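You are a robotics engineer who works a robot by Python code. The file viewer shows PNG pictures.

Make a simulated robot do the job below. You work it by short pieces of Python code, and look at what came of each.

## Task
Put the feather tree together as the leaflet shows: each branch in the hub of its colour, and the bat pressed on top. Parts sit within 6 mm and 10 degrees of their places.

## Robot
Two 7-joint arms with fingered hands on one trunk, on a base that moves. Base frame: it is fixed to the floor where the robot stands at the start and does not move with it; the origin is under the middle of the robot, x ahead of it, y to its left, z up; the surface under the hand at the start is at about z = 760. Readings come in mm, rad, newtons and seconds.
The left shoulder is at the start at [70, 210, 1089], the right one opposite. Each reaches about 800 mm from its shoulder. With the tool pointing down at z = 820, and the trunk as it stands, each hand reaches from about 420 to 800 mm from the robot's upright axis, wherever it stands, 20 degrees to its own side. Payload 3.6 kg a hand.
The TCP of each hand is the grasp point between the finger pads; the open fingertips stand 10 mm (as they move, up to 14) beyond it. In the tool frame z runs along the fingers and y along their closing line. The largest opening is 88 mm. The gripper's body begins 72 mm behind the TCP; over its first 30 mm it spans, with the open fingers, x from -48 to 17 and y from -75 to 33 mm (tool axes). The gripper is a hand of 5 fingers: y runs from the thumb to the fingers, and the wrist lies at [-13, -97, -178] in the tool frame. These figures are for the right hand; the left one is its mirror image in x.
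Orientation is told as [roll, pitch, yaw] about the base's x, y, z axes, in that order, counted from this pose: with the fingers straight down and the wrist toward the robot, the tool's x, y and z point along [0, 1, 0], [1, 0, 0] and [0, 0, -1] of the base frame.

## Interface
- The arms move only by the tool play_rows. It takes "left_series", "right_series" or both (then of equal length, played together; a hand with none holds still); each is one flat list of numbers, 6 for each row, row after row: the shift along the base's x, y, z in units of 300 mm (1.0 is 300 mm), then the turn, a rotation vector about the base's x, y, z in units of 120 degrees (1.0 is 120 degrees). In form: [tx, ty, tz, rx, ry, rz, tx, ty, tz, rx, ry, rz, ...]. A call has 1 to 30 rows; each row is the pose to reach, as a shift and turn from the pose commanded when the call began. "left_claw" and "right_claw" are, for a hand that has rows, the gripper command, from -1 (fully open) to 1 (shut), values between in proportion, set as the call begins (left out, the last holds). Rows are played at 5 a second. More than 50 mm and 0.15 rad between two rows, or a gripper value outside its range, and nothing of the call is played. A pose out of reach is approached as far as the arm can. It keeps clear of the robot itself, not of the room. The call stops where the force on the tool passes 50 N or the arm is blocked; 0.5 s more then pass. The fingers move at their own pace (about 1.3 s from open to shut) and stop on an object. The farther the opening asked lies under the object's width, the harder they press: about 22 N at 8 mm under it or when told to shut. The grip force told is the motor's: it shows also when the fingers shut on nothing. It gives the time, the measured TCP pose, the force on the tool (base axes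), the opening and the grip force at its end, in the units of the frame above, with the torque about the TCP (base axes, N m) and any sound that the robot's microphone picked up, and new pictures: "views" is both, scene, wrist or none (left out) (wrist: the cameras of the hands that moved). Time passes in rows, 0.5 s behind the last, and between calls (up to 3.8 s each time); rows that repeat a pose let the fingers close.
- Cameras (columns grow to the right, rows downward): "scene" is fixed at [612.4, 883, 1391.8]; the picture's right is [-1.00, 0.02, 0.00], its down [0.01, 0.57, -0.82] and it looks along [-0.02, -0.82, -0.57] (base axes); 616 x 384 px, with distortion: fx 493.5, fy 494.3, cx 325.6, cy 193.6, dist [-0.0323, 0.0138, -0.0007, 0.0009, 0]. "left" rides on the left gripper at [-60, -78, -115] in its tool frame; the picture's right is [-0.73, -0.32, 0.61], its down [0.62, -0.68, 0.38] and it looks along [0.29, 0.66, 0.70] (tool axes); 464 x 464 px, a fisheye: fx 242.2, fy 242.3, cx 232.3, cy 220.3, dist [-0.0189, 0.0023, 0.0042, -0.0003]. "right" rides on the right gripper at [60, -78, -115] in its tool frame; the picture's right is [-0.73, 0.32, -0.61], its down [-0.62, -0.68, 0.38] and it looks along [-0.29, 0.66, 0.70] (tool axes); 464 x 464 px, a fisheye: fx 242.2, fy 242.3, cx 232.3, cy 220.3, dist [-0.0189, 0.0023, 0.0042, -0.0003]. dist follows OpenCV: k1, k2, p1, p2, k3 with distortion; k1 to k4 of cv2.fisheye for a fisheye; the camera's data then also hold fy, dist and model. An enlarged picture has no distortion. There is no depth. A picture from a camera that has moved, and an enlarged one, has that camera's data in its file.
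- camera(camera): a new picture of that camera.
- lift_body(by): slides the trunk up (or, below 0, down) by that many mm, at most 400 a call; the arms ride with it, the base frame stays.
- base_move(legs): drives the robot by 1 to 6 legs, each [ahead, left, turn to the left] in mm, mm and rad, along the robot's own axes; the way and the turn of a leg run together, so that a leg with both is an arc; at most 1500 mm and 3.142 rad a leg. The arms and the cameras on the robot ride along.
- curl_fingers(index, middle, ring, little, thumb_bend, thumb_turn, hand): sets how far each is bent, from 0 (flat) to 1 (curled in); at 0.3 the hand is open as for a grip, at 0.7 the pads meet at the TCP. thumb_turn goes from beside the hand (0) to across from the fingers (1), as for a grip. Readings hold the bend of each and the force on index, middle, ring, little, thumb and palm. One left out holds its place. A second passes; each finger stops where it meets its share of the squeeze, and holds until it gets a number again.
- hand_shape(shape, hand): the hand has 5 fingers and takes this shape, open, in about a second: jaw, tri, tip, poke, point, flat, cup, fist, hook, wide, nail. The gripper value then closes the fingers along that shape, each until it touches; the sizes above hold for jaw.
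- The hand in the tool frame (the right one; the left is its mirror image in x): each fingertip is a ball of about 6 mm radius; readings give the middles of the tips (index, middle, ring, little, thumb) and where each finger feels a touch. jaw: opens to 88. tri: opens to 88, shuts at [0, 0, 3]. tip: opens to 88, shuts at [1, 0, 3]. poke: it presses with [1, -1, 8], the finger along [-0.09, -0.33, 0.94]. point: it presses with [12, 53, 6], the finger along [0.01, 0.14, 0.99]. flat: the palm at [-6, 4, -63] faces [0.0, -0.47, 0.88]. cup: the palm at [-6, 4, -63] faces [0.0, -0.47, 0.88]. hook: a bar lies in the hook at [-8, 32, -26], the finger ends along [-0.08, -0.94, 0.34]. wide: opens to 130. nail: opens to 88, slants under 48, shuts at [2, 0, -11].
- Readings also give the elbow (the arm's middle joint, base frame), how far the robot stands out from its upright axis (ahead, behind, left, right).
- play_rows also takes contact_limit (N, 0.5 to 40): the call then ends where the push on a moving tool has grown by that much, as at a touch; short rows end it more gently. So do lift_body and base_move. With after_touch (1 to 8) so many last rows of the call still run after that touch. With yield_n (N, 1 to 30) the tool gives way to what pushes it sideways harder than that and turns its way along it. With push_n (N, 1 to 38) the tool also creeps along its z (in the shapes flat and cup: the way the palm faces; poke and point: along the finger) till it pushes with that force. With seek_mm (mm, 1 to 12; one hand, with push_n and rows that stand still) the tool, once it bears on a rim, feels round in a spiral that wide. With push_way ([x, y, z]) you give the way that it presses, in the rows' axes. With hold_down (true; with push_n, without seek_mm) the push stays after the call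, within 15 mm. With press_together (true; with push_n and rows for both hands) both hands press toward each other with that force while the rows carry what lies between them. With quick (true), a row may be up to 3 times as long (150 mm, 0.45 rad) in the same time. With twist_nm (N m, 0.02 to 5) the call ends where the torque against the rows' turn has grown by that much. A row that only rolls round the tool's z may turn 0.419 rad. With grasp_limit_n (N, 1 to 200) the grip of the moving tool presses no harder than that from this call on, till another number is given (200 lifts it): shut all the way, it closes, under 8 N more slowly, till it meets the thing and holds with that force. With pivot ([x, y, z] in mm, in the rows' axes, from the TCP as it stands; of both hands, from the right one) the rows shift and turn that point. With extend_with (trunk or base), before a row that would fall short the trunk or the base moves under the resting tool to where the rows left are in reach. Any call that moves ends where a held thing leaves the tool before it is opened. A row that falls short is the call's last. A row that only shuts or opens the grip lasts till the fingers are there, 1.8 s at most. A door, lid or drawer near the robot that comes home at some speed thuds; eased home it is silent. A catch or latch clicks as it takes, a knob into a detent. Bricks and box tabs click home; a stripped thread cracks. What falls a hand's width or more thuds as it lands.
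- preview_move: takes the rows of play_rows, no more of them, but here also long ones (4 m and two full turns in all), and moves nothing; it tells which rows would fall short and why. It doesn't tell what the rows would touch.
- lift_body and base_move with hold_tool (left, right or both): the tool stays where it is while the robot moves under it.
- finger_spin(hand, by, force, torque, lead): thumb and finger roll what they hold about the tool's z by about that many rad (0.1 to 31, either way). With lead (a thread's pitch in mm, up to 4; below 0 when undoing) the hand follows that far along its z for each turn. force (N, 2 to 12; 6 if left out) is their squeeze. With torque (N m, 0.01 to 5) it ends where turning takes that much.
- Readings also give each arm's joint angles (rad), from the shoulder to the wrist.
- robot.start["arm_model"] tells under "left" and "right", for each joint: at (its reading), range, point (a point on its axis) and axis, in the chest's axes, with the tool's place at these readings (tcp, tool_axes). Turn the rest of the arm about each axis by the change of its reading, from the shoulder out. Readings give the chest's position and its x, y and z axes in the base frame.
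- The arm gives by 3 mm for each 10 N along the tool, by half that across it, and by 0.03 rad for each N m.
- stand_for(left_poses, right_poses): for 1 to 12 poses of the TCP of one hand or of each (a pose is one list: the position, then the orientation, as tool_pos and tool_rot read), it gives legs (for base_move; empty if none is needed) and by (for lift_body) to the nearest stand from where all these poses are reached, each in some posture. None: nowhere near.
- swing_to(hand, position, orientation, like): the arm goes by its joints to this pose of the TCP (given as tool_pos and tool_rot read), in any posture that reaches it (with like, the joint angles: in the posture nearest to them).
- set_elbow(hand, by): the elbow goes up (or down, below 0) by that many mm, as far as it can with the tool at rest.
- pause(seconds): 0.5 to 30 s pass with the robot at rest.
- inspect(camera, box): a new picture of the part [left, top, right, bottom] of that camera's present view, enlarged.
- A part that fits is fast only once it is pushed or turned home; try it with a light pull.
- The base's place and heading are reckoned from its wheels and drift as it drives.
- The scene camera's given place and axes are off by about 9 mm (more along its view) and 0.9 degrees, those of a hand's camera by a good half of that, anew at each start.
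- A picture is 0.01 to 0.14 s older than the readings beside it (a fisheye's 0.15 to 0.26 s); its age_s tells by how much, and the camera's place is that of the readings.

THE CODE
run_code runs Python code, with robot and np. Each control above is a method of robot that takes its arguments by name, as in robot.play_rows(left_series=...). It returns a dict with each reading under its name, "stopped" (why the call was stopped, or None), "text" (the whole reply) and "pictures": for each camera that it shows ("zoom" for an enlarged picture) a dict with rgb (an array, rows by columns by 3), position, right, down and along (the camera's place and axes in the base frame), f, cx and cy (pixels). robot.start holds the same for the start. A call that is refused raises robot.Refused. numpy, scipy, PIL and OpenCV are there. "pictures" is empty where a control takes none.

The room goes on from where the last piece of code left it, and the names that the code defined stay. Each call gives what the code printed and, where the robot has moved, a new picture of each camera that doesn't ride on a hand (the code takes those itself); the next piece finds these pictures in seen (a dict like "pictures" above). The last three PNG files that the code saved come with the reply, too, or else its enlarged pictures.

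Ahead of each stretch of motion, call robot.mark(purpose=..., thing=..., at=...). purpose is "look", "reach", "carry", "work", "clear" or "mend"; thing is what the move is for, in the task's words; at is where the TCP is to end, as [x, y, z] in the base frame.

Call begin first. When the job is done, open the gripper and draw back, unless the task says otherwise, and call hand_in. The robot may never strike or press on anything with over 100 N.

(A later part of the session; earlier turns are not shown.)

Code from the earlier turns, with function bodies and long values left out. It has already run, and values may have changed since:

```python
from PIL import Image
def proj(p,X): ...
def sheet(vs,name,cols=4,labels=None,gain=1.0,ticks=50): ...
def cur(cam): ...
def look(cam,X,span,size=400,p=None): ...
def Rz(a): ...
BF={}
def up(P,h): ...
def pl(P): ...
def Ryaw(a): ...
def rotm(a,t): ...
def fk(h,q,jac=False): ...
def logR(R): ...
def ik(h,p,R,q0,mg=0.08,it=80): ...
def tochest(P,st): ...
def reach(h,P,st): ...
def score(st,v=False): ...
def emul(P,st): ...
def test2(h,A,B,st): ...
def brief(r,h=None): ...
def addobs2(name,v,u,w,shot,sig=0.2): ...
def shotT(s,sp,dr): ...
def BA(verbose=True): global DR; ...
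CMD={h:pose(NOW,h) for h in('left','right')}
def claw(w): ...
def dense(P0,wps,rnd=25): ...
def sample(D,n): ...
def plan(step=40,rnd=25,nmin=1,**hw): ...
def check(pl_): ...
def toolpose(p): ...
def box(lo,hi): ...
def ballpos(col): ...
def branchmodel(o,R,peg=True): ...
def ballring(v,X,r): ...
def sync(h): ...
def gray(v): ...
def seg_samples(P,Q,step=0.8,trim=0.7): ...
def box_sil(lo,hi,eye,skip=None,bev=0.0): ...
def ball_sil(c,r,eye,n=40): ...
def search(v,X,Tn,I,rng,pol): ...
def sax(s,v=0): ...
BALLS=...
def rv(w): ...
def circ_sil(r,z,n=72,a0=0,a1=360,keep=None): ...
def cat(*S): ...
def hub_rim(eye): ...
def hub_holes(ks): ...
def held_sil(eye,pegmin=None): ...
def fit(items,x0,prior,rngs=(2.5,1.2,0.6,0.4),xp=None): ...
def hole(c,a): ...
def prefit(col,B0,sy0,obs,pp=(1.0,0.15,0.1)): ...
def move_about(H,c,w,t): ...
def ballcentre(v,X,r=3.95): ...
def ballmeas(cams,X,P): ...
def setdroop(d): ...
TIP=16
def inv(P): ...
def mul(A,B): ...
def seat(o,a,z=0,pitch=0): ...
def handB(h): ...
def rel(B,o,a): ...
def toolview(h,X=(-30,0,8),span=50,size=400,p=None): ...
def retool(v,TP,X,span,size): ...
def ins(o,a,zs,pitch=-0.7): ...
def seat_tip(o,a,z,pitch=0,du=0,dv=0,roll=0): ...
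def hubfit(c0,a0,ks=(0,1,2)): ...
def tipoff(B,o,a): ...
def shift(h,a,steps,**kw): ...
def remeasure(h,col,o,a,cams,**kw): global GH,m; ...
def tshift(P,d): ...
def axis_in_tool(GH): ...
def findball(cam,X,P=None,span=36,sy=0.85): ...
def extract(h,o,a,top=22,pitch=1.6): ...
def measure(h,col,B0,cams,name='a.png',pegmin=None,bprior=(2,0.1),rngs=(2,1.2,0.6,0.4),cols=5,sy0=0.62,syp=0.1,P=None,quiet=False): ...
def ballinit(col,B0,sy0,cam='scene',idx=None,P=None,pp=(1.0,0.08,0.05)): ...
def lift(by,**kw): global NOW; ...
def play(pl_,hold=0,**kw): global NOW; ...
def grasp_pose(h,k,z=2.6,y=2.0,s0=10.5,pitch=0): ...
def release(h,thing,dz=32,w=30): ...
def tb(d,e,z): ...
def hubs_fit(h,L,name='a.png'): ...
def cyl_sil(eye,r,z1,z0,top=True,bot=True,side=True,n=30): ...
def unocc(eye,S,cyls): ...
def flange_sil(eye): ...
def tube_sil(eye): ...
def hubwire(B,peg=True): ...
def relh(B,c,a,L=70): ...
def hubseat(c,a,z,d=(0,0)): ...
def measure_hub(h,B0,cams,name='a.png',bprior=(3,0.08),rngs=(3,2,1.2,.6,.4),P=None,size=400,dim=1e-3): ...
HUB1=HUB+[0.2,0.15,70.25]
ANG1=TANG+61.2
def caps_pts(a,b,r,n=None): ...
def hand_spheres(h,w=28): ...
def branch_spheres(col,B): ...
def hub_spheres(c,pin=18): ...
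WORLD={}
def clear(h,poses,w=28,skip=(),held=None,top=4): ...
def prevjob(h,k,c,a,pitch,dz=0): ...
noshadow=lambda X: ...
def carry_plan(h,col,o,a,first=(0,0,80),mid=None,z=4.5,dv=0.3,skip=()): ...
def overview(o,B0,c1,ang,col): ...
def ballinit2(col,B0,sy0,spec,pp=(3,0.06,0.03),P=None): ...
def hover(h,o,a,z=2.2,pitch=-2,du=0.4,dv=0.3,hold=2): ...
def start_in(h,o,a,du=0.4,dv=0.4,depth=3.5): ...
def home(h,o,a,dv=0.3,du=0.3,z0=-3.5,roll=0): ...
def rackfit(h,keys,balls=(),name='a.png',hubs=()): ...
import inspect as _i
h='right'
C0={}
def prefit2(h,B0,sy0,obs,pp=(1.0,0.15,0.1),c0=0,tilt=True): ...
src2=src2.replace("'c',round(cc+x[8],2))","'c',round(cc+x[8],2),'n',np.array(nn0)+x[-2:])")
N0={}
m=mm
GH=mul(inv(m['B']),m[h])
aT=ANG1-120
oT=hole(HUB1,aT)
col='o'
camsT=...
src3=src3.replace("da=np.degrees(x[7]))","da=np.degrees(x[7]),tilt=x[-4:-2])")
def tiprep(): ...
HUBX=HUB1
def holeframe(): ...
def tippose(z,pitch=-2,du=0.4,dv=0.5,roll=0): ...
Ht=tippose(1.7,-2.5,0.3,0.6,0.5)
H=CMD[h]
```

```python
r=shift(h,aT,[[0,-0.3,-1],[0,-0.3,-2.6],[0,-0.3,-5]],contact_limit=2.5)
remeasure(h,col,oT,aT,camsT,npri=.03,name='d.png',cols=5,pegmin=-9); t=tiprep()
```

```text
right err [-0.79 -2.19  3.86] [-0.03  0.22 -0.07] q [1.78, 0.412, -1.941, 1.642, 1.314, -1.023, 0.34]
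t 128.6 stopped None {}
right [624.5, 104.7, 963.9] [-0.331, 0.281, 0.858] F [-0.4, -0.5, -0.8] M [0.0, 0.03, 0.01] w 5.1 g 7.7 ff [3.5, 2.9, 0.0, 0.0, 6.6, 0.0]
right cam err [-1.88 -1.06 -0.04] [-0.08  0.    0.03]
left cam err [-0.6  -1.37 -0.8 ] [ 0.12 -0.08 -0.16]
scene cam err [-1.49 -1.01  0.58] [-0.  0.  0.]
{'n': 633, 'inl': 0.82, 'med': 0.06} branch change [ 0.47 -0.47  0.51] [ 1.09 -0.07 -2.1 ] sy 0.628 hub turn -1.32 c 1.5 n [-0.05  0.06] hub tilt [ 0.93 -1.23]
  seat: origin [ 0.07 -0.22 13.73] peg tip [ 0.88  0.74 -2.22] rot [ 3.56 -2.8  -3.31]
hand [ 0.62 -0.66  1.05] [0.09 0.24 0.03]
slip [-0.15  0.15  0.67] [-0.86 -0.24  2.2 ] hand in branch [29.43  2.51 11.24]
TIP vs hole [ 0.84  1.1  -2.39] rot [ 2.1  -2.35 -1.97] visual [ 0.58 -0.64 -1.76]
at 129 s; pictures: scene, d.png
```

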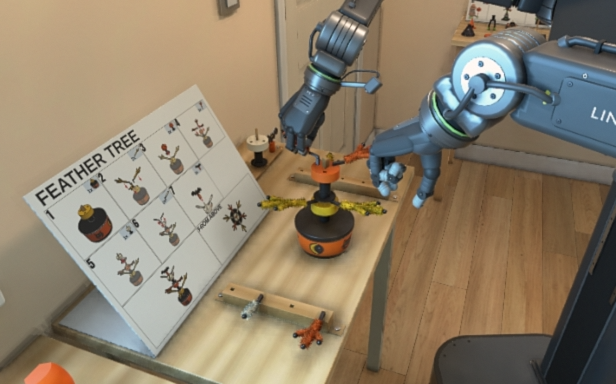

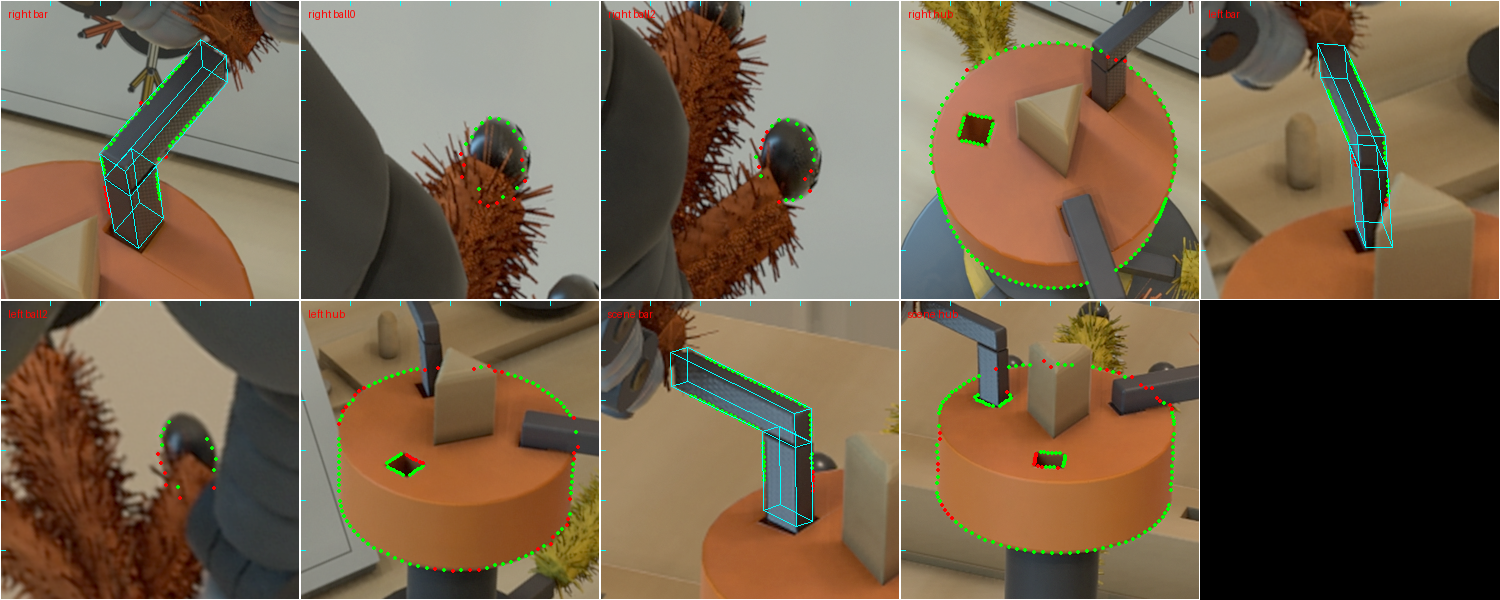

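```python
robot.mark(purpose='carry',thing='orange branch',at=[float(x) for x in tippose(-16.4,-1.5,0.4,1.3,1)[0]])
rows=[tippose(z,pt,0.5,1.3,1) for z,pt in[(-4,-1.8),(-7,-1.8),(-10.5,-1.6),(-14,-1.5),(-16.6,-1.5)]]
print([Rz(-aT)@(P_[0]-CMD[h][0]) for P_ in rows[:2]]); check({h:rows}); r=play({h:rows},contact_limit=2.5)
camsS=dict(right=dict(hub=(HUB1,ANG1,[0]),balls=[0,2]),left=dict(hub=(HUB1,ANG1,[0]),balls=[2]),scene=dict(hub=(HUB1,ANG1,[0])))
remeasure(h,col,oT,aT,camsS,npri=.03,name='d.png',cols=5,pegmin=0); t=tiprep()
```

```text
[array([-0.06,  1.79, -1.86]), array([-0.04,  1.87, -4.86])]
{'right': 5} ['every row is in reach']
right err [-1.28 -0.72  2.1 ] [-0.05 -0.29 -0.07] q [1.747, 0.398, -1.944, 1.609, 1.319, -1.005, 0.288]
t 130.0 stopped None {}
right [625.5, 106.9, 948.6] [-0.321, 0.298, 0.896] F [0.8, 0.0, 1.4] M [-0.02, 0.02, -0.03] w 5.4 g 8.4 ff [3.8, 3.3, 0.0, 0.0, 7.1, 0.0]
right cam err [-1.14 -1.    0.61] [ 0.04  0.02 -0.  ]
left cam err [-0.36 -1.68 -1.42] [ 0.03  0.   -0.05]
scene cam err [-1.45 -0.9   0.5 ] [-0.  0.  0.]
{'n': 560, 'inl': 0.84, 'med': 0.065} branch change [ 0.12 -0.43  0.35] [1.01 1.05 1.57] sy 0.624 hub turn -1.48 c 1.5 n [-0.04  0.08] hub tilt [ 0.52 -1.05]
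  seat: origin [ 0.36 -0.03  0.28] peg tip [  0.49   0.72 -15.7 ] rot [ 2.69 -0.49  0.2 ]
hand [-0.03  0.21 -0.55] [-0.12 -0.34  0.02]
slip [-0.54  0.11 -0.55] [-0.13 -1.85 -1.46] hand in branch [28.89  2.61 10.69]
TIP vs hole [  0.32   0.88 -15.89] rot [1.66 0.1  1.67] visual [  0.15  -0.69 -15.26]
at 130 s; pictures: scene, d.png
```

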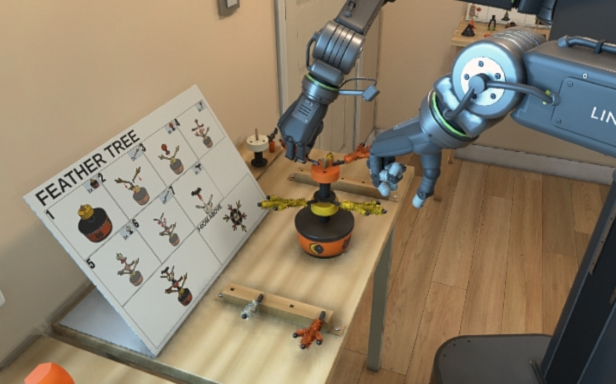

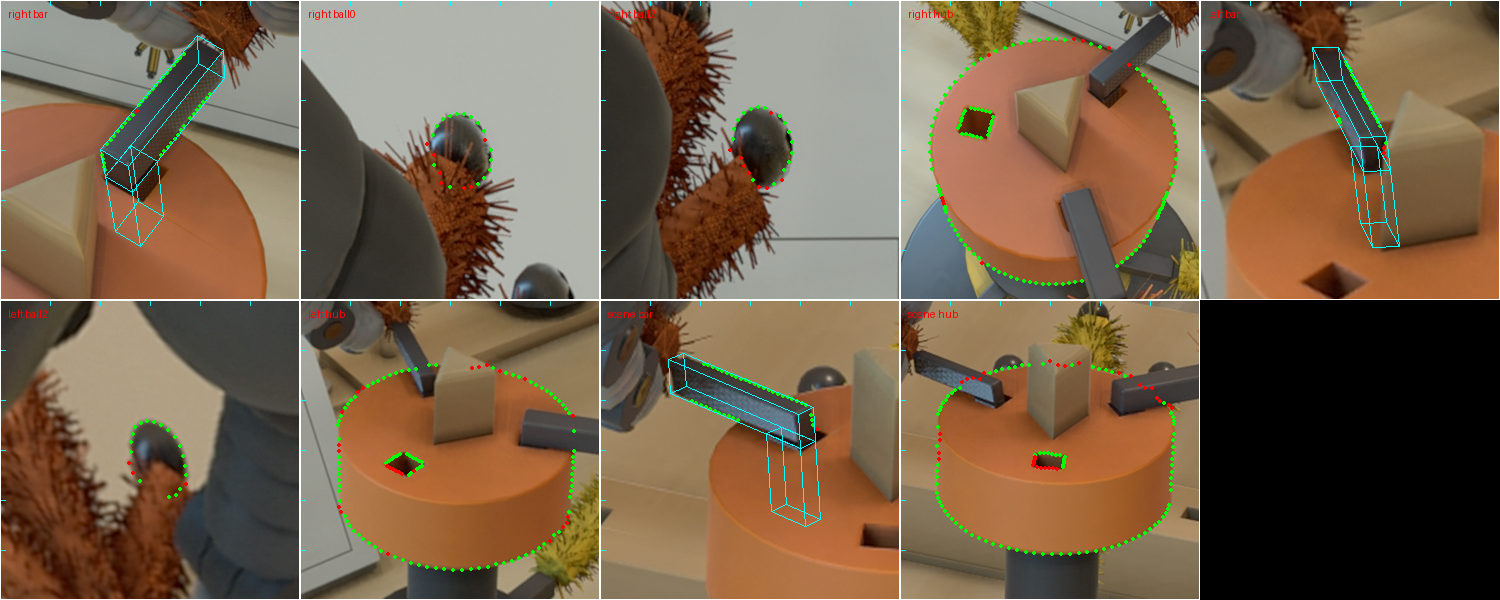

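```python
r=release('right','orange branch',dz=34)
WORLD['O2']=branch_spheres('o',(oT,Rz(aT)))
h='left'; k='Lo'; o,a=BF[k]; print(o,a, {kk:BF[kk] for kk in BF})
print(prevjob('left','Lo',HUB1,ANG1,0))
A=grasp_pose(h,k,z=1.9,y=2.0,s0=10)
RL=(np.array([650.,-30,1005]),Ryaw(55))
print(A[0],CMD['left'][0])
p=plan(left=[up(A,110),up(A,14)],right=[RL]); check(p)
print(clear('left',p['left'],w=27,skip=('Lo',)),clear('right',p['right'],w=30))
```

```text
right err [-0.97 -1.41  0.95] [-0.01  0.61 -0.09] q [1.794, 0.41, -1.899, 1.611, 1.389, -1.061, 0.239]
t 132.7 stopped None {}
right [625.9, 106.4, 980.9] [-0.314, 0.305, 0.898] F [-0.7, 0.0, 0.1] M [0.0, -0.01, -0.01] w 31.6 g 0.0 ff [0.1, 0.1, 0.0, 0.0, 0.1, 0.0]
[593.98 343.53 784.9 ] 68.82950050577003 {'Ly1': (array([748.  , 283.65, 784.9 ]), np.float64(68.82950050577003)), 'Lw': (array([696.58, 303.82, 784.9 ]), np.float64(68.82950050577003)), 'Ly2': (array([645.11, 323.45, 784.9 ]), np.float64(68.82950050577003)), 'Lo': (array([593.98, 343.53, 784.9 ]), np.float64(68.82950050577003)), 'Rw1': (array([448.64, -31.61, 784.9 ]), np.float64(-111.17049949422997)), 'Ro1': (array([495.43, -49.95, 784.9 ]), np.float64(-111.17049949422997)), 'Ry': (array([542.12, -68.  , 784.9 ]), np.float64(-111.17049949422997)), 'Rw2': (array([589.01, -85.97, 784.9 ]), np.float64(-111.17049949422997)), 'Ro2': (array([ 635.74, -104.07,  784.9 ]), np.float64(-111.17049949422997))}
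row 5, 6, 7, 8 (row 5: the arm would meet the other arm; short by 26.0 mm and 0.035 rad; the last pose is in reach with the trunk moved by 50.0 mm; with extend_with the r
[602.7  371.59 795.5 ] [ 500.  400. 1060.]
{'left': 10, 'right': 10} ['every row is in reach']
[(('fing', 'Lw'), 70, 9), (('cam', 'Y1'), 84, 9), (('curl', 'Lw'), 90, 9), (('palm', 'Lw'), 98, 9)] [(('fing', 'O2'), 15, 1), (('thumb', 'O2'), 31, 0), (('fing', 'hub1'), 39, 0), (('curl', 'O2'), 50, 0)]
at 133 s; pictures: scene
```

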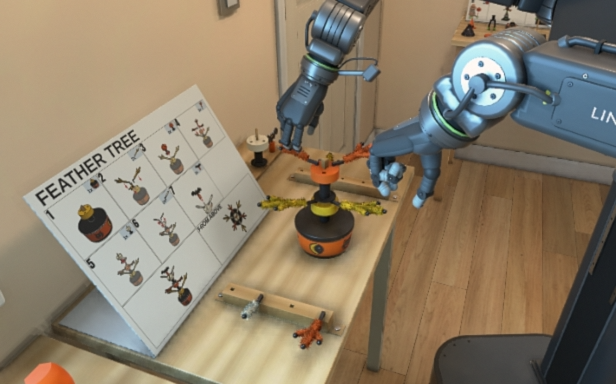

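```python
sheet([look('scene',HUB1,200,600),look('left',HUB1,200,600)],'a.png',cols=2,gain=1.3)
H=CMD['right']
p=plan(left=[up(A,110),up(A,14)],right=[(H[0]+[4,-25,25],H[1]),RL]); check(p); print(clear('right',p['right'],w=30))
robot.mark(purpose='reach',thing='orange branch',at=[float(x) for x in A[0]])
r=play(p,hold=2,left_claw=claw(27))
print(prevjob('left','Lo',HUB1,ANG1,0))
TT=rackfit('left',['Lo','Lw'],[('Lw',0)],'b.png')
```

```text
{'left': 10, 'right': 10} ['every row is in reach']
[(('fing', 'O2'), 20, 0), (('thumb', 'O2'), 35, 0), (('fing', 'hub1'), 43, 0), (('curl', 'O2'), 55, 0)]
left err [-0.5  -0.69  0.9 ] [ 0.19 -0.01 -0.2 ] q [1.475, 0.813, -2.117, 1.794, 0.489, -0.777, 1.183]
right err [-3.  -1.4  1.8] [-0.01  0.29 -0.11] q [1.646, 0.883, -1.689, 1.531, 1.862, -0.906, -0.407]
t 135.9 stopped None {}
left [602.2, 370.9, 810.4] [0.23, 0.001, -0.373] F [0.3, -0.4, 1.1] M [0.02, -0.01, 0.02] w 29.2 g 0.0 ff [0.0, 0.1, 0.0, 0.0, 0.1, 0.0]
right [647.0, -31.4, 1006.8] [0.004, 0.003, 0.958] F [0.2, 0.1, 0.0] M [0.01, -0.04, -0.04] w 31.6 g 0.2 ff [0.1, 0.1, 0.1, 0.0, 0.0, 0.1]
ok
fit [-0.79 -1.51  0.01] [-0.03  0.04 -0.12] {'n': 64, 'inl': 0.89, 'med': 0.091} true-cmd [-0.51  1.08 -0.88]
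at 136 s; pictures: scene, a.png, b.png
```

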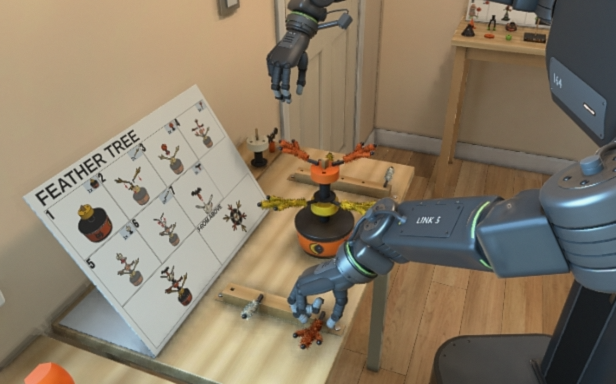

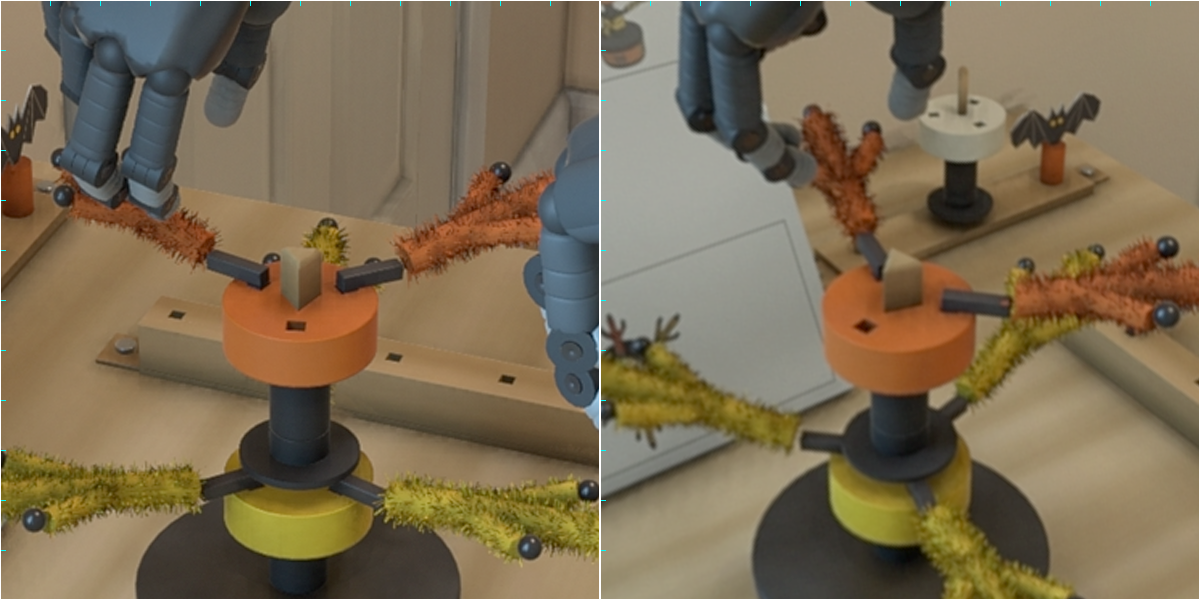

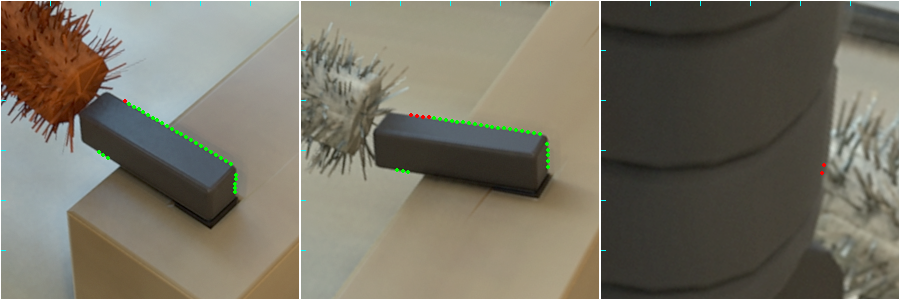

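```python
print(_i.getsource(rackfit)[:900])
pl=cur('left'); Image.fromarray(pl['rgb']).resize((928,928)).save('a.png')
sheet([look('scene',A[0],90,600)],'b.png',cols=1,gain=1.3)
```

```text
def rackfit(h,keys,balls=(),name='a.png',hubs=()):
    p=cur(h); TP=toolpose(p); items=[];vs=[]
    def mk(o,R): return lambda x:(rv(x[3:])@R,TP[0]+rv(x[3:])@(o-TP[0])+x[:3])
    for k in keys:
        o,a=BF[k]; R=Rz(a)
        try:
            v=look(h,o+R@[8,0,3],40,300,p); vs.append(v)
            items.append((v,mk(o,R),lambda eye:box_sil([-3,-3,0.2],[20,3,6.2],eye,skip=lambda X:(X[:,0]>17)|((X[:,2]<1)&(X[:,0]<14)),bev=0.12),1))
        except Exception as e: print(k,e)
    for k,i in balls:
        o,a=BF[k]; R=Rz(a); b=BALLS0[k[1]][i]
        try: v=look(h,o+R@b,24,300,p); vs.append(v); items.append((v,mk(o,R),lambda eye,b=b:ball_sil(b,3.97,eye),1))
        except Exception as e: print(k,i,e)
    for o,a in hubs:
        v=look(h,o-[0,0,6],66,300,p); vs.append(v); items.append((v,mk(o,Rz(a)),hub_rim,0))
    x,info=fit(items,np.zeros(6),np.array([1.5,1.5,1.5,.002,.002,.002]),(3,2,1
at 136 s; pictures: a.png, b.png
```

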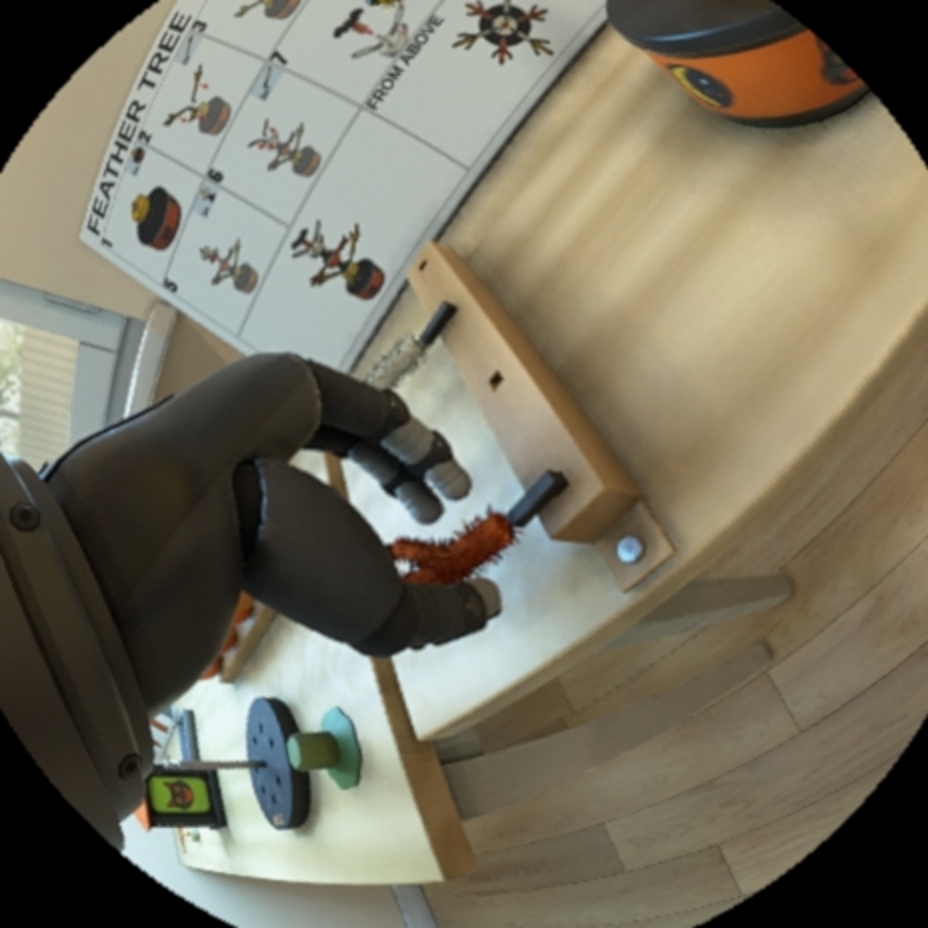

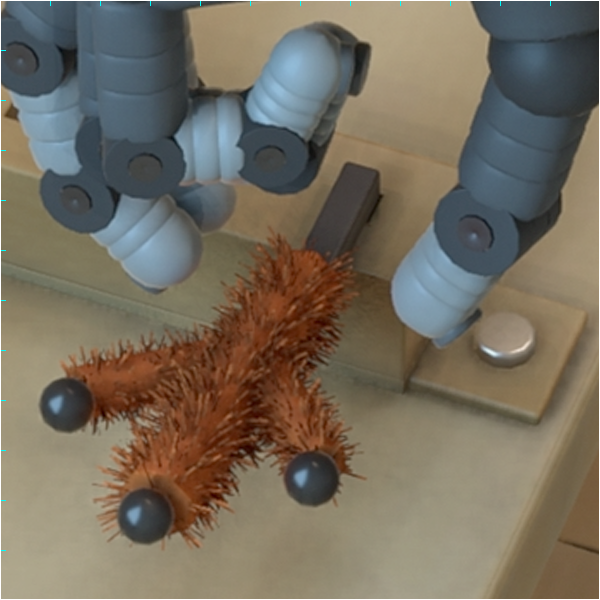

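```python
def rack_hole():
    X,Tn,I=hub_holes([0]); return X-[17,0,0],Tn,I
s_=_i.getsource(rackfit).replace("hubs=()):","hubs=(),holes=()):").replace("    for o,a in hubs:","""    for k in holes:
        o,a=BF[k]
        try: v=look(h,o,20,300,p); vs.append(v); items.append((v,mk(o,Rz(a)),lambda e:rack_hole(),1))
        except Exception as e: print(k,e)
    for o,a in hubs:""")
open('rf2.py','w').write(s_); exec(compile(s_,'rf2.py','exec'),globals())
TT=rackfit('left',['Lo','Lw'],[],'b.png',holes=['Ly1','Ly2'])
```

```text
fit [-0.85 -1.5   0.16] [-0.03  0.07 -0.1 ] {'n': 98, 'inl': 0.84, 'med': 0.069} true-cmd [-0.45  1.07 -1.03]
at 136 s; pictures: b.png
```

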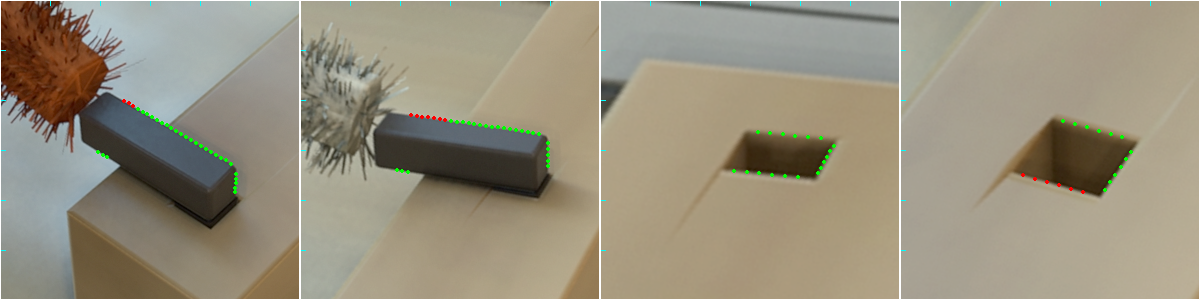

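```python
CMD[h]=TT
r=play(plan(step=7,left=[A]),hold=1)
TT=rackfit('left',['Lo','Lw'],[],'b.png',holes=['Ly1','Ly2']); print('hand vs aim (tool)',A[1].T@(TT[0]-A[0]),np.degrees(logR(A[1].T@TT[1])))
```

```text
left err [-0.3  -1.69  0.2 ] [-0.24  0.15  0.31] q [1.464, 0.791, -2.143, 1.765, 0.459, -0.754, 1.236]
t 137.0 stopped None {}
left [602.4, 369.9, 795.7] [0.222, 0.001, -0.364] F [0.6, 0.5, -0.3] M [0.03, 0.01, -0.02] w 29.2 g 0.1 ff [0.1, 0.1, 0.0, 0.1, 0.1, 0.0]
fit [-0.38 -1.28  1.38] [-0.05  0.04 -0.04] {'n': 98, 'inl': 0.9, 'med': 0.064} true-cmd [-0.29  0.93  0.44]
hand vs aim (tool) [ 0.84 -0.6  -0.26] [-0.01 -0.15 -0.3 ]
at 137 s; pictures: scene, b.png
```

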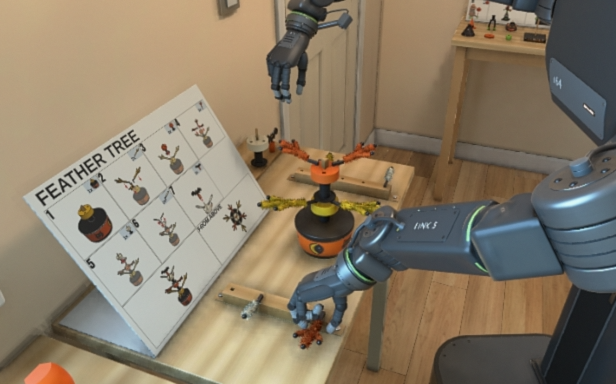

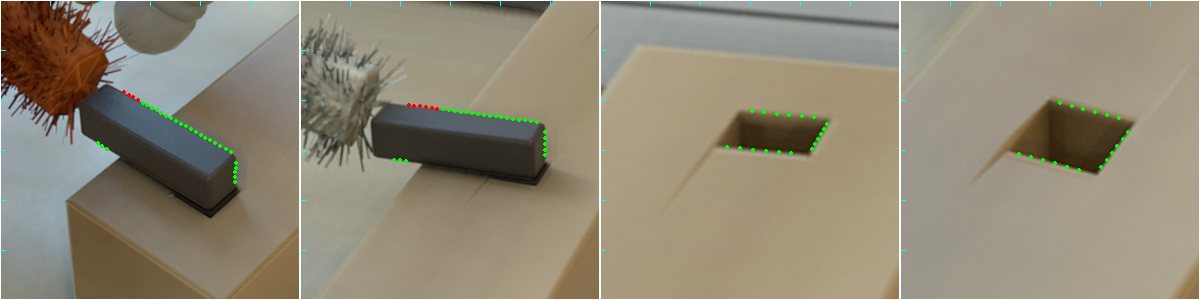

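```python
CMD[h]=TT
r=play({h:[tshift(TT,(-0.3,0.3,0.4))]},hold=3,left_claw=1,grasp_limit_n=7.5); print(r['left_fingertips'],r['left_touch'])
GH=mul(inv((o,Rz(a))),CMD[h]); col='o'
C0['left']=2.0; N0['left']=(0,0)
camsL=dict(left=dict(rack=['Lw'],keep=noshadow),scene=dict(balls=[0,1,2],bar=False))
remeasure(h,col,o,a,camsL,pegmin=0,sy0=.88,syp=.04,B0=(o,Rz(a)@rv(np.radians([0,0,3.5]))),bprior=(.4,.03),npri=.05,name='d.png'); axis_in_tool(GH)
```

```text
left err [-0.62 -1.72 -0.38] [-0.07  0.17  0.03] q [1.461, 0.789, -2.143, 1.759, 0.456, -0.752, 1.237]
t 139.1 stopped None {}
left [602.0, 370.5, 795.1] [0.222, 0.001, -0.364] F [-0.2, 0.3, 0.7] M [0.0, 0.02, -0.03] w 11.3 g 7.5 ff [2.5, 3.0, 0.0, 0.0, 5.2, 0.0]
[[-6.2, 9.7, 3.0], [7.3, 9.3, 3.3], [21.7, -5.9, -52.4], [30.0, -6.9, -57.4], [-0.3, -10.7, 2.3]] [[-7.0, 6.3, 2.1], [7.3, 5.1, 1.3], None, None, [0.2, -7.1, 1.1]]
left cam err [0.29 0.58 1.27] [-0.04 -0.01 -0.01]
scene cam err [-0.31 -0.1   0.01] [ 0. -0.  0.]
{'n': 133, 'inl': 0.95, 'med': 0.07} branch change [-0.24  0.22  0.  ] [ 0.55 -2.22  2.52] sy 0.839 hub turn -0.0 c 2.0 n [0.06 0.03] hub tilt [ 0. -0.]
  seat: origin [ 0.25 -0.45 -0.3 ] peg tip [  0.63  -0.97 -16.28] rot [-1.92 -1.25  6.02]
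hand [ 0.17 -0.07 -0.89] [ 0.07  0.11 -0.05]
slip [ 0.23 -3.09 -1.22] [ 2.04  1.22 -6.07] hand in branch [30.11 -0.79  9.36]
stem axis in tool [-8.51  0.12  0.72] [ 8.45 -1.69  0.03]
at 139 s; pictures: scene, d.png
```

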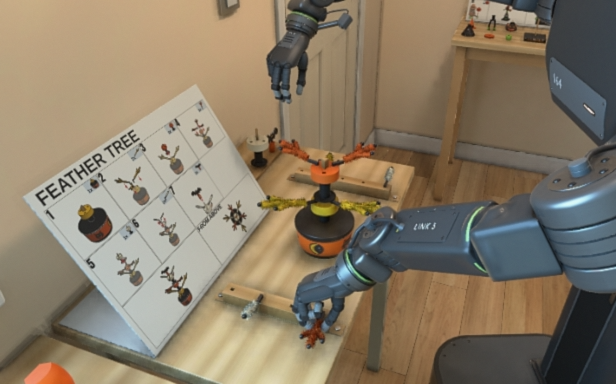

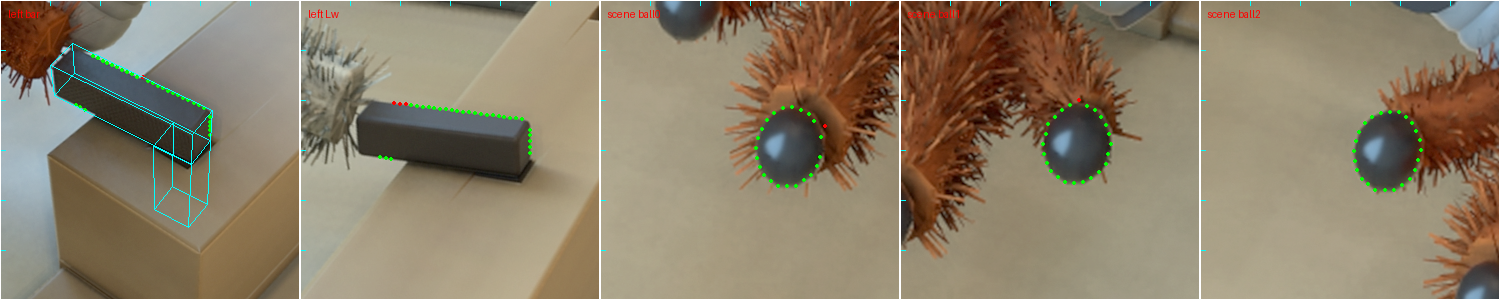

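```python
def relaxed(GH,f=1.0):
    T=inv(GH); a0=T[0]+T[1]@sax(2); a1=T[0]+T[1]@sax(19); d=a1-a0; c=(a0+a1)/2
    ang=-np.arctan(d[1]/d[0])*f; Q=rv([0,0,ang]); return inv((c+Q@(T[0]-c),Q@T[1]))
def extract2(h,o,a,pitch=0.5,top=22):
    rows=[mul(seat_tip(o,a,z-TIP,pitch),relaxed(GH,0.8)) for z in(0.5,3,7,12,17,top)]
    H=CMD[h]; rows[0]=((rows[0][0]*0.65+H[0]*0.35),rv(logR(rows[0][1]@H[1].T)*0.65)@H[1])
    print(Rz(-a)@(rows[1][0]-H[0]),np.degrees(logR(Rz(-a)@rows[1][1]@H[1].T@Rz(a)))); return play({h:rows},contact_limit=4)
aT=ANG1; oT=hole(HUB1,aT)
robot.mark(purpose='carry',thing='orange branch',at=[float(x) for x in mul(seat(oT,aT),GH)[0]])
r=extract2(h,o,a); print(r['left_fingertips'],r['left_touch']); GH=relaxed(GH); del WORLD['Lo']
camsL['left'].pop('keep',None)
remeasure(h,col,o,a,camsL,pegmin=-12,sy0=.72,npri=.05,name='d.png'); axis_in_tool(GH)
```

```text
[ 0.35 -3.02  2.42] [ 0.88  1.72 -1.26]
left err [ 0.51 -2.49  2.99] [-0.21  0.33 -0.18] q [1.536, 0.808, -2.157, 1.782, 0.585, -0.712, 1.141]
t 140.9 stopped None {}
left [606.2, 369.1, 819.0] [0.189, 0.02, -0.391] F [0.4, 0.0, 0.4] M [0.0, 0.0, 0.02] w 10.7 g 7.4 ff [2.3, 2.4, 0.0, 0.1, 4.7, 0.0]
[[-7.3, 9.7, 2.3], [7.1, 8.2, 3.3], [21.6, -4.0, -55.0], [31.6, -5.1, -59.4], [0.4, -10.1, 2.5]] [[-6.7, 5.4, 2.3], [7.2, 3.4, 1.2], None, None, [-0.1, -6.3, 0.6]]
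left cam err [ 0.66 -0.24  1.55] [-0.04 -0.02  0.04]
scene cam err [ 0.05 -0.09  0.03] [ 0. -0. -0.]
{'n': 121, 'inl': 0.74, 'med': 0.077} branch change [-2.04 -2.65 -0.81] [-1.    2.63 -1.36] sy 0.62 hub turn 0.0 c 2.0 n [0.05 0.05] hub tilt [0. 0.]
  seat: origin [-3.13  2.06 21.72] peg tip [-3.79  2.72  5.74] rot [ 2.31  2.42 -2.54]
hand [-0.79 -0.34  0.18] [-0.14  0.22 -0.27]
slip [ 2.21 -0.55  1.66] [-1.91 -1.71  1.08] hand in branch [32.4  -1.33 11.04]
stem axis in tool [-11.08  -1.65   1.54] [ 5.99 -1.2   1.36]
at 141 s; pictures: scene, d.png
```

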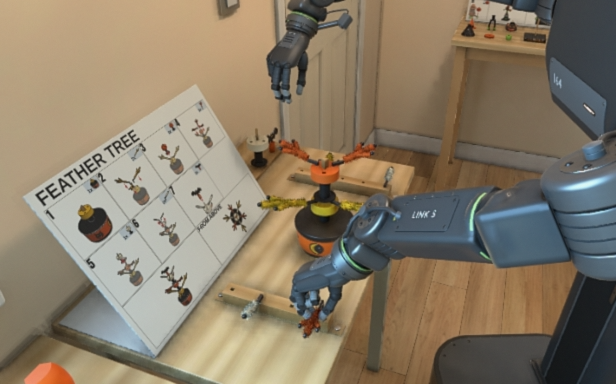

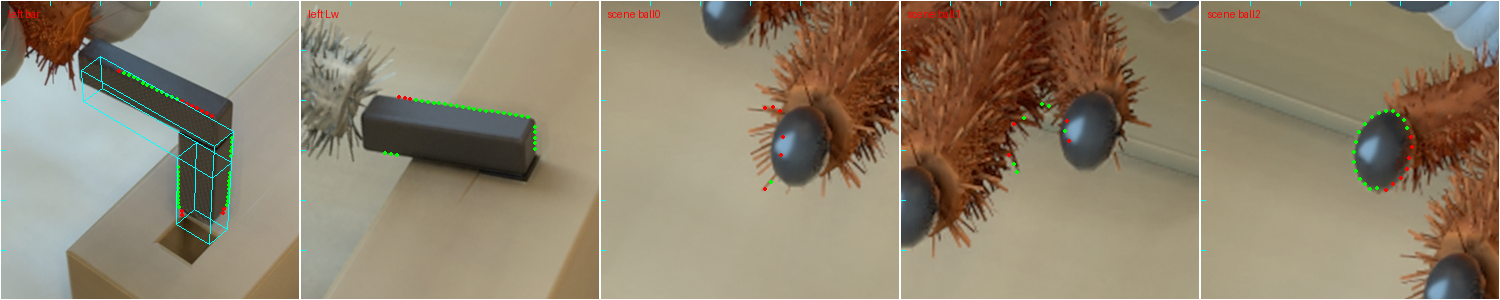

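```python
Bn=mul(CMD[h],inv(relaxed(mul(inv((o,Rz(a)@rv(np.radians([0,0,6])))),TT))))
v=look('scene',Bn[0]+Bn[1]@[72,0,21],60,600); v['marks']=[(proj(v,Bn[0]+Bn[1]@(b*[1,.63,1]))[0],'red') for b in BALLS['o']]; sheet([v],'a.png',cols=1,gain=1.3)
B1,sy1=ballinit2('o',Bn,0.63,dict(scene=[0,1,2]),pp=(0.7,0.06,0.05)); rel(B1,o,a)
remeasure(h,col,o,a,camsL,pegmin=-12,sy0=sy1,B0=B1,npri=.05,name='d.png',rngs=(2,1.2,.8,.6,.4)); axis_in_tool(GH)
```

```text
prefit cost 3.5 sy 0.718
  seat: origin [-1.14  0.11 21.52] peg tip [-1.06  0.69  5.53] rot [ 2.08 -0.34  2.03]
left cam err [-1.03  0.    2.5 ] [-0.08 -0.06  0.01]
scene cam err [ 0.56 -0.43  0.13] [ 0.  0. -0.]
{'n': 155, 'inl': 0.85, 'med': 0.067} branch change [ 0.01 -1.73 -0.63] [-1.48 -1.19  1.48] sy 0.71 hub turn -0.0 c 2.0 n [0.05 0.04] hub tilt [0. 0.]
  seat: origin [-2.79 -1.   21.16] peg tip [-2.98 -0.88  5.16] rot [0.46 0.67 3.5 ]
hand [ 0.39 -1.66 -0.95] [0.04 0.04 0.03]
slip [ 0.1  -2.38 -1.46] [ 2.    1.64 -6.01] hand in branch [32.5  -3.72  9.58]
stem axis in tool [-11.14  -2.79   0.42] [ 5.86 -4.22 -0.27]
at 141 s; pictures: a.png, d.png
```

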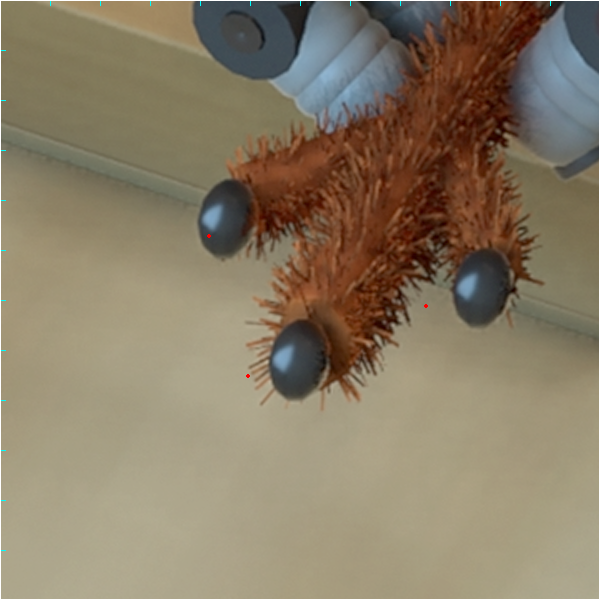

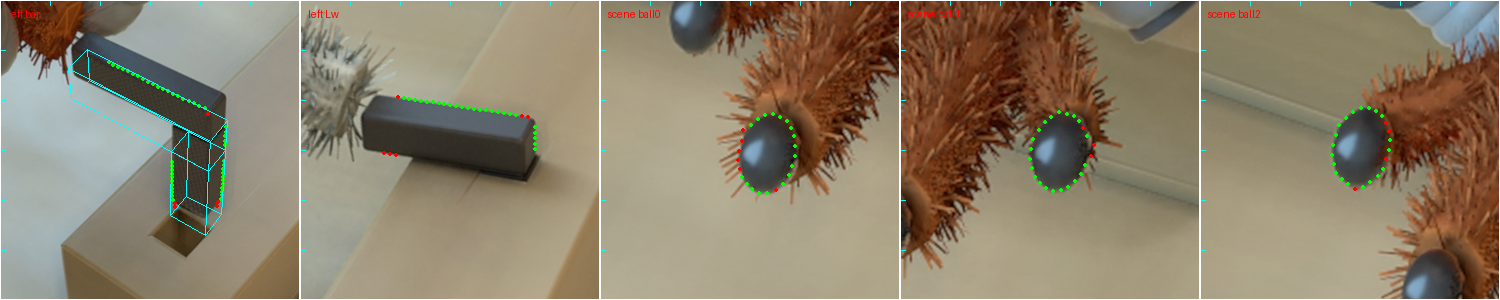

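```python
import io,contextlib
def multi(h,col,cams,Bs,**kw):
    P={c:cur(c) for c in cams}; best=None
    for B in Bs:
        with contextlib.redirect_stdout(io.StringIO()): mm=measure(h,col,B,cams,name=None,P=P,quiet=True,**kw)
        sc=mm['info']['n']*mm['info']['inl']; print(mm['info'],round(sc),mm['B'][0],round(mm['sy'],3))
        if best is None or sc>best[0]: best=(sc,mm)
    return best[1]
def about(B,pt,rdeg,d=(0,0,0)):
    c=B[0]+B[1]@np.array(pt,float); Q=B[1]@rv(np.radians(rdeg))@B[1].T; return c+Q@(B[0]-c)+B[1]@np.array(d,float),Q@B[1]
Bs=[about(m['B'],(75,0,21),r_,d_) for r_,d_ in[((0,0,2.5),(1,0,0)),((0,1,1.5),(2,0,0.5)),((0,2,0),(2,0,1))]]
mm=multi(h,col,camsL,Bs,pegmin=-12,sy0=.71,npri=.05,rngs=(2,1.2,.8,.6,.4))
remeasure(h,col,o,a,camsL,pegmin=-12,sy0=mm['sy'],B0=mm['B'],npri=.05,name='d.png',rngs=(2,1.2,.8,.6,.4)); axis_in_tool(GH)
```

```text
{'n': 173, 'inl': 0.94, 'med': 0.064} 163 [594.67 341.86 808.49] 0.716
{'n': 172, 'inl': 0.93, 'med': 0.065} 160 [594.48 341.88 808.67] 0.716
{'n': 172, 'inl': 0.91, 'med': 0.065} 157 [594.07 341.88 809.05] 0.718
left cam err [ 0.74 -0.17  1.47] [-0.07 -0.03  0.01]
scene cam err [ 0.13 -0.22  0.07] [ 0. -0. -0.]
{'n': 173, 'inl': 0.93, 'med': 0.065} branch change [-0.29  0.02  0.28] [-0.16 -0.06 -0.11] sy 0.716 hub turn 0.0 c 2.0 n [ 0.12 -0.03] hub tilt [0. 0.]
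  seat: origin [-1.41 -0.95 23.9 ] peg tip [-1.76 -0.69  7.91] rot [0.96 1.22 2.82]
hand [-0.48  1.71  1.03] [-0.02 -0.03 -0.01]
slip [-1.78  2.19 -1.44] [-0.56 -0.53  0.67] hand in branch [30.72 -1.52  8.14]
stem axis in tool [-8.91 -0.89 -0.71] [ 8.11 -2.09 -1.24]
at 141 s; pictures: d.png
```

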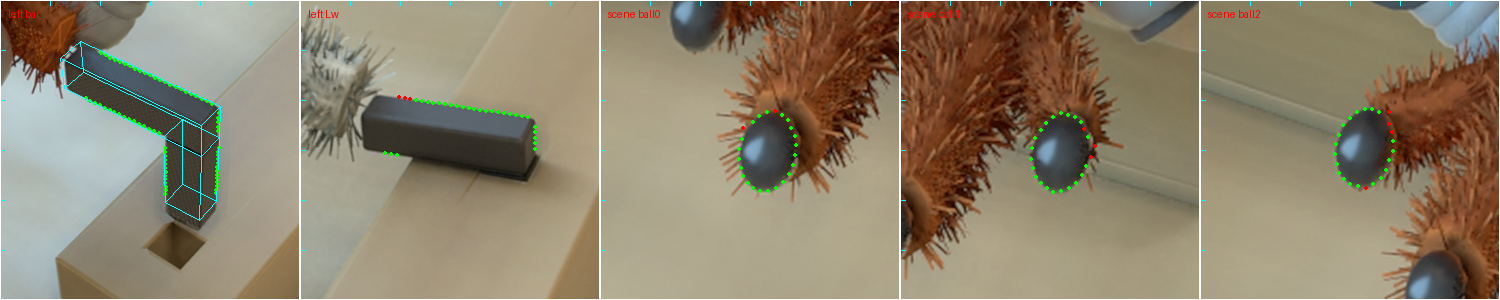

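```python
p=carry_plan(h,col,oT,aT,first=(0,-10,125),dv=-0.5)
```

```text
{'left': 14} ['every row is in reach']
[(('held', 'hub1'), 2, 9), (('held', 'O2'), 22, 9), (('held', 'O1'), 22, 9), (('fing', 'hub1'), 26, 9), (('thumb', 'hub1'), 32, 9)]
at 141 s; pictures: scene
```

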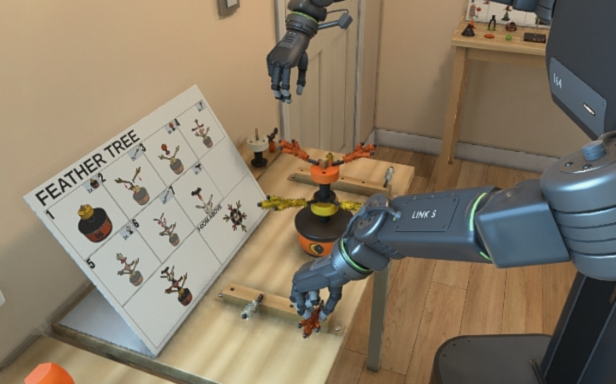

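```python
r=play(p,hold=3,grasp_limit_n=8); print(r['left_fingertips'],r['left_touch'])
v2=overview(oT,handB(h),HUB1,ANG1,col)
```

```text
left err [-0.19 -1.11  2.58] [ 0.14  0.17 -0.06] q [1.892, 0.239, -2.082, 1.803, 1.07, -1.215, 1.492]
t 144.4 stopped None {}
left [593.8, 178.3, 966.9] [0.25, 0.009, -0.16] F [0.6, -0.9, -0.2] M [0.01, 0.0, 0.02] w 11.2 g 8.4 ff [2.3, 2.8, 0.0, 0.0, 5.2, 0.0]
[[-7.3, 9.7, 2.3], [8.6, 7.4, 3.3], [21.6, -4.0, -55.0], [31.6, -5.1, -59.4], [0.3, -8.6, 1.1]] [[-6.8, 4.4, 1.2], [9.1, 3.7, 1.0], None, None, [0.6, -4.9, -0.1]]
at 144 s; pictures: scene, b.png
```

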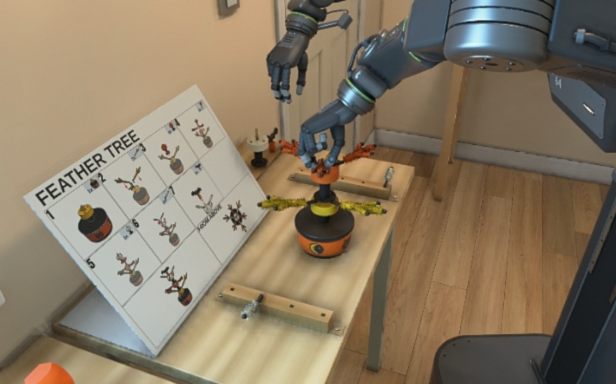

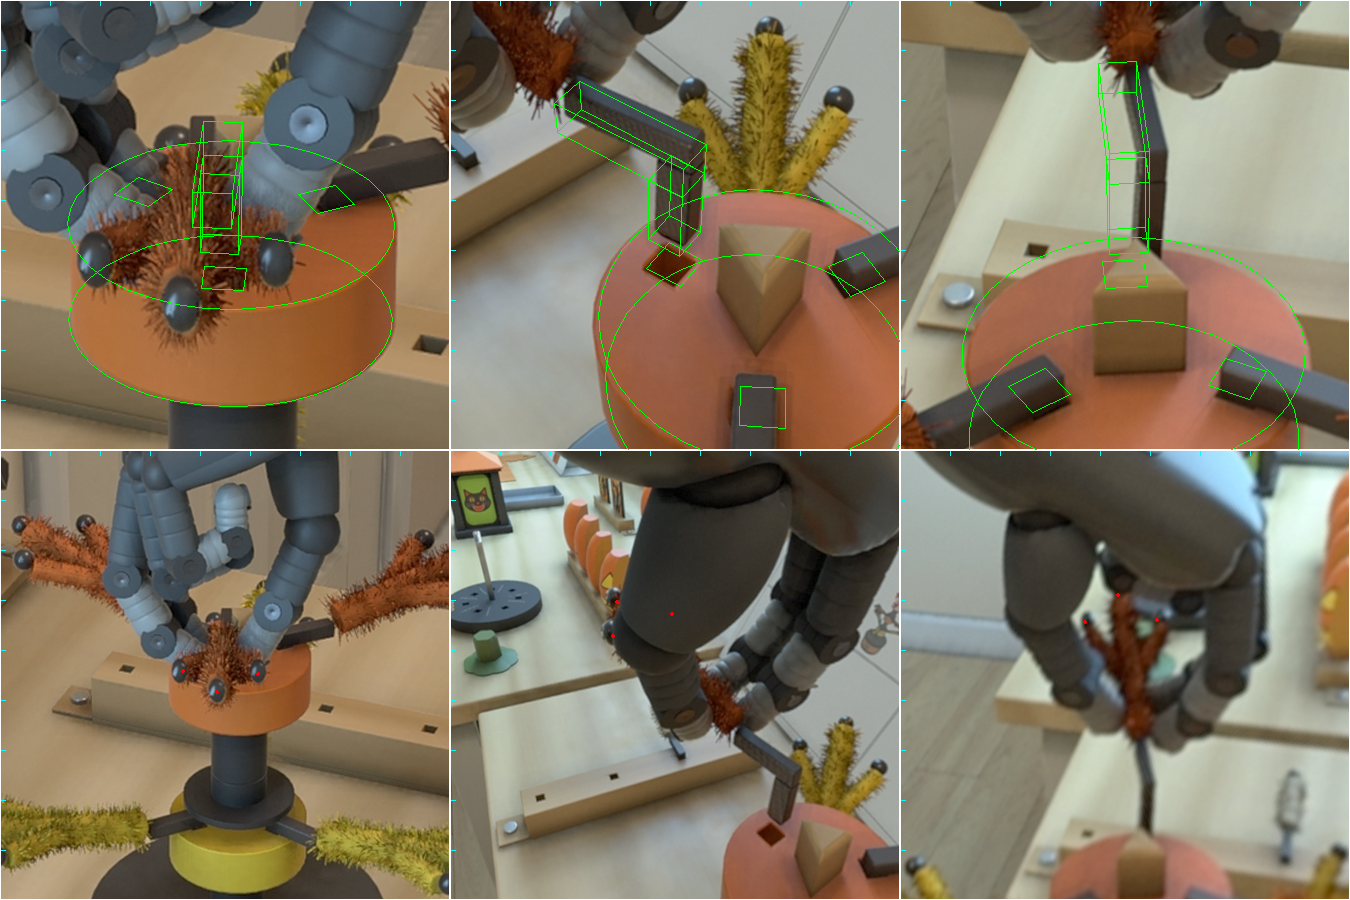

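```python
camsT=dict(left=dict(hub=(HUB1,ANG1,[0])),right=dict(hub=(HUB1,ANG1,[])),scene=dict(hub=(HUB1,ANG1,[]),balls=[0,1,2],bar=False))
B0=handB(h); N0['left']=(0.02,0)
Bs=[about(B0,(75,0,21),r_,d_) for r_,d_ in[((0,0,2),(0,0,0)),((0,0,2),(0,0,1)),((0,0,1),(0,-1,1))]]
mm=multi(h,col,camsT,Bs,pegmin=-11,sy0=.68,npri=.04,rngs=(2,1.2,.8,.6,.4))
remeasure(h,col,oT,aT,camsT,B0=mm['B'],sy0=mm['sy'],npri=.04,name='d.png',cols=4,rngs=(2,1.2,.8,.6,.4)); axis_in_tool(GH); t=tiprep()
```

```text
{'n': 533, 'inl': 0.82, 'med': 0.064} 437 [591.65 149.13 956.26] 0.673
{'n': 531, 'inl': 0.81, 'med': 0.06} 430 [591.7  149.15 956.23] 0.673
{'n': 533, 'inl': 0.83, 'med': 0.064} 442 [591.69 149.14 956.21] 0.673
left cam err [-0.79  0.88  0.03] [ 0.05 -0.01 -0.02]
right cam err [ 0.33 -2.04  0.04] [-0.03  0.04  0.02]
scene cam err [-0.34 -0.09 -0.  ] [-0. -0.  0.]
{'n': 531, 'inl': 0.82, 'med': 0.061} branch change [ 0.01 -0.01  0.02] [-0.02  0.02 -0.03] sy 0.673 hub turn -0.8 c 2.0 n [0.14 0.04] hub tilt [-0.51  0.18]
  seat: origin [-0.11 -2.38 21.62] peg tip [ 0.36 -1.81  5.63] rot [ 2.02 -1.7   1.49]
hand [-0.07 -0.96  0.46] [ 0.14  0.1  -0.26]
slip [-0.2   0.42 -0.47] [-1.94 -0.43 -1.71] hand in branch [30.51 -1.11  7.66]
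stem axis in tool [-8.57 -0.25 -1.23] [ 8.42 -1.81 -1.64]
TIP vs hole [ 0.33 -1.55  5.8 ] rot [ 1.89 -2.21  2.3 ] visual [ 0.43 -2.79  5.79]
at 144 s; pictures: d.png
```

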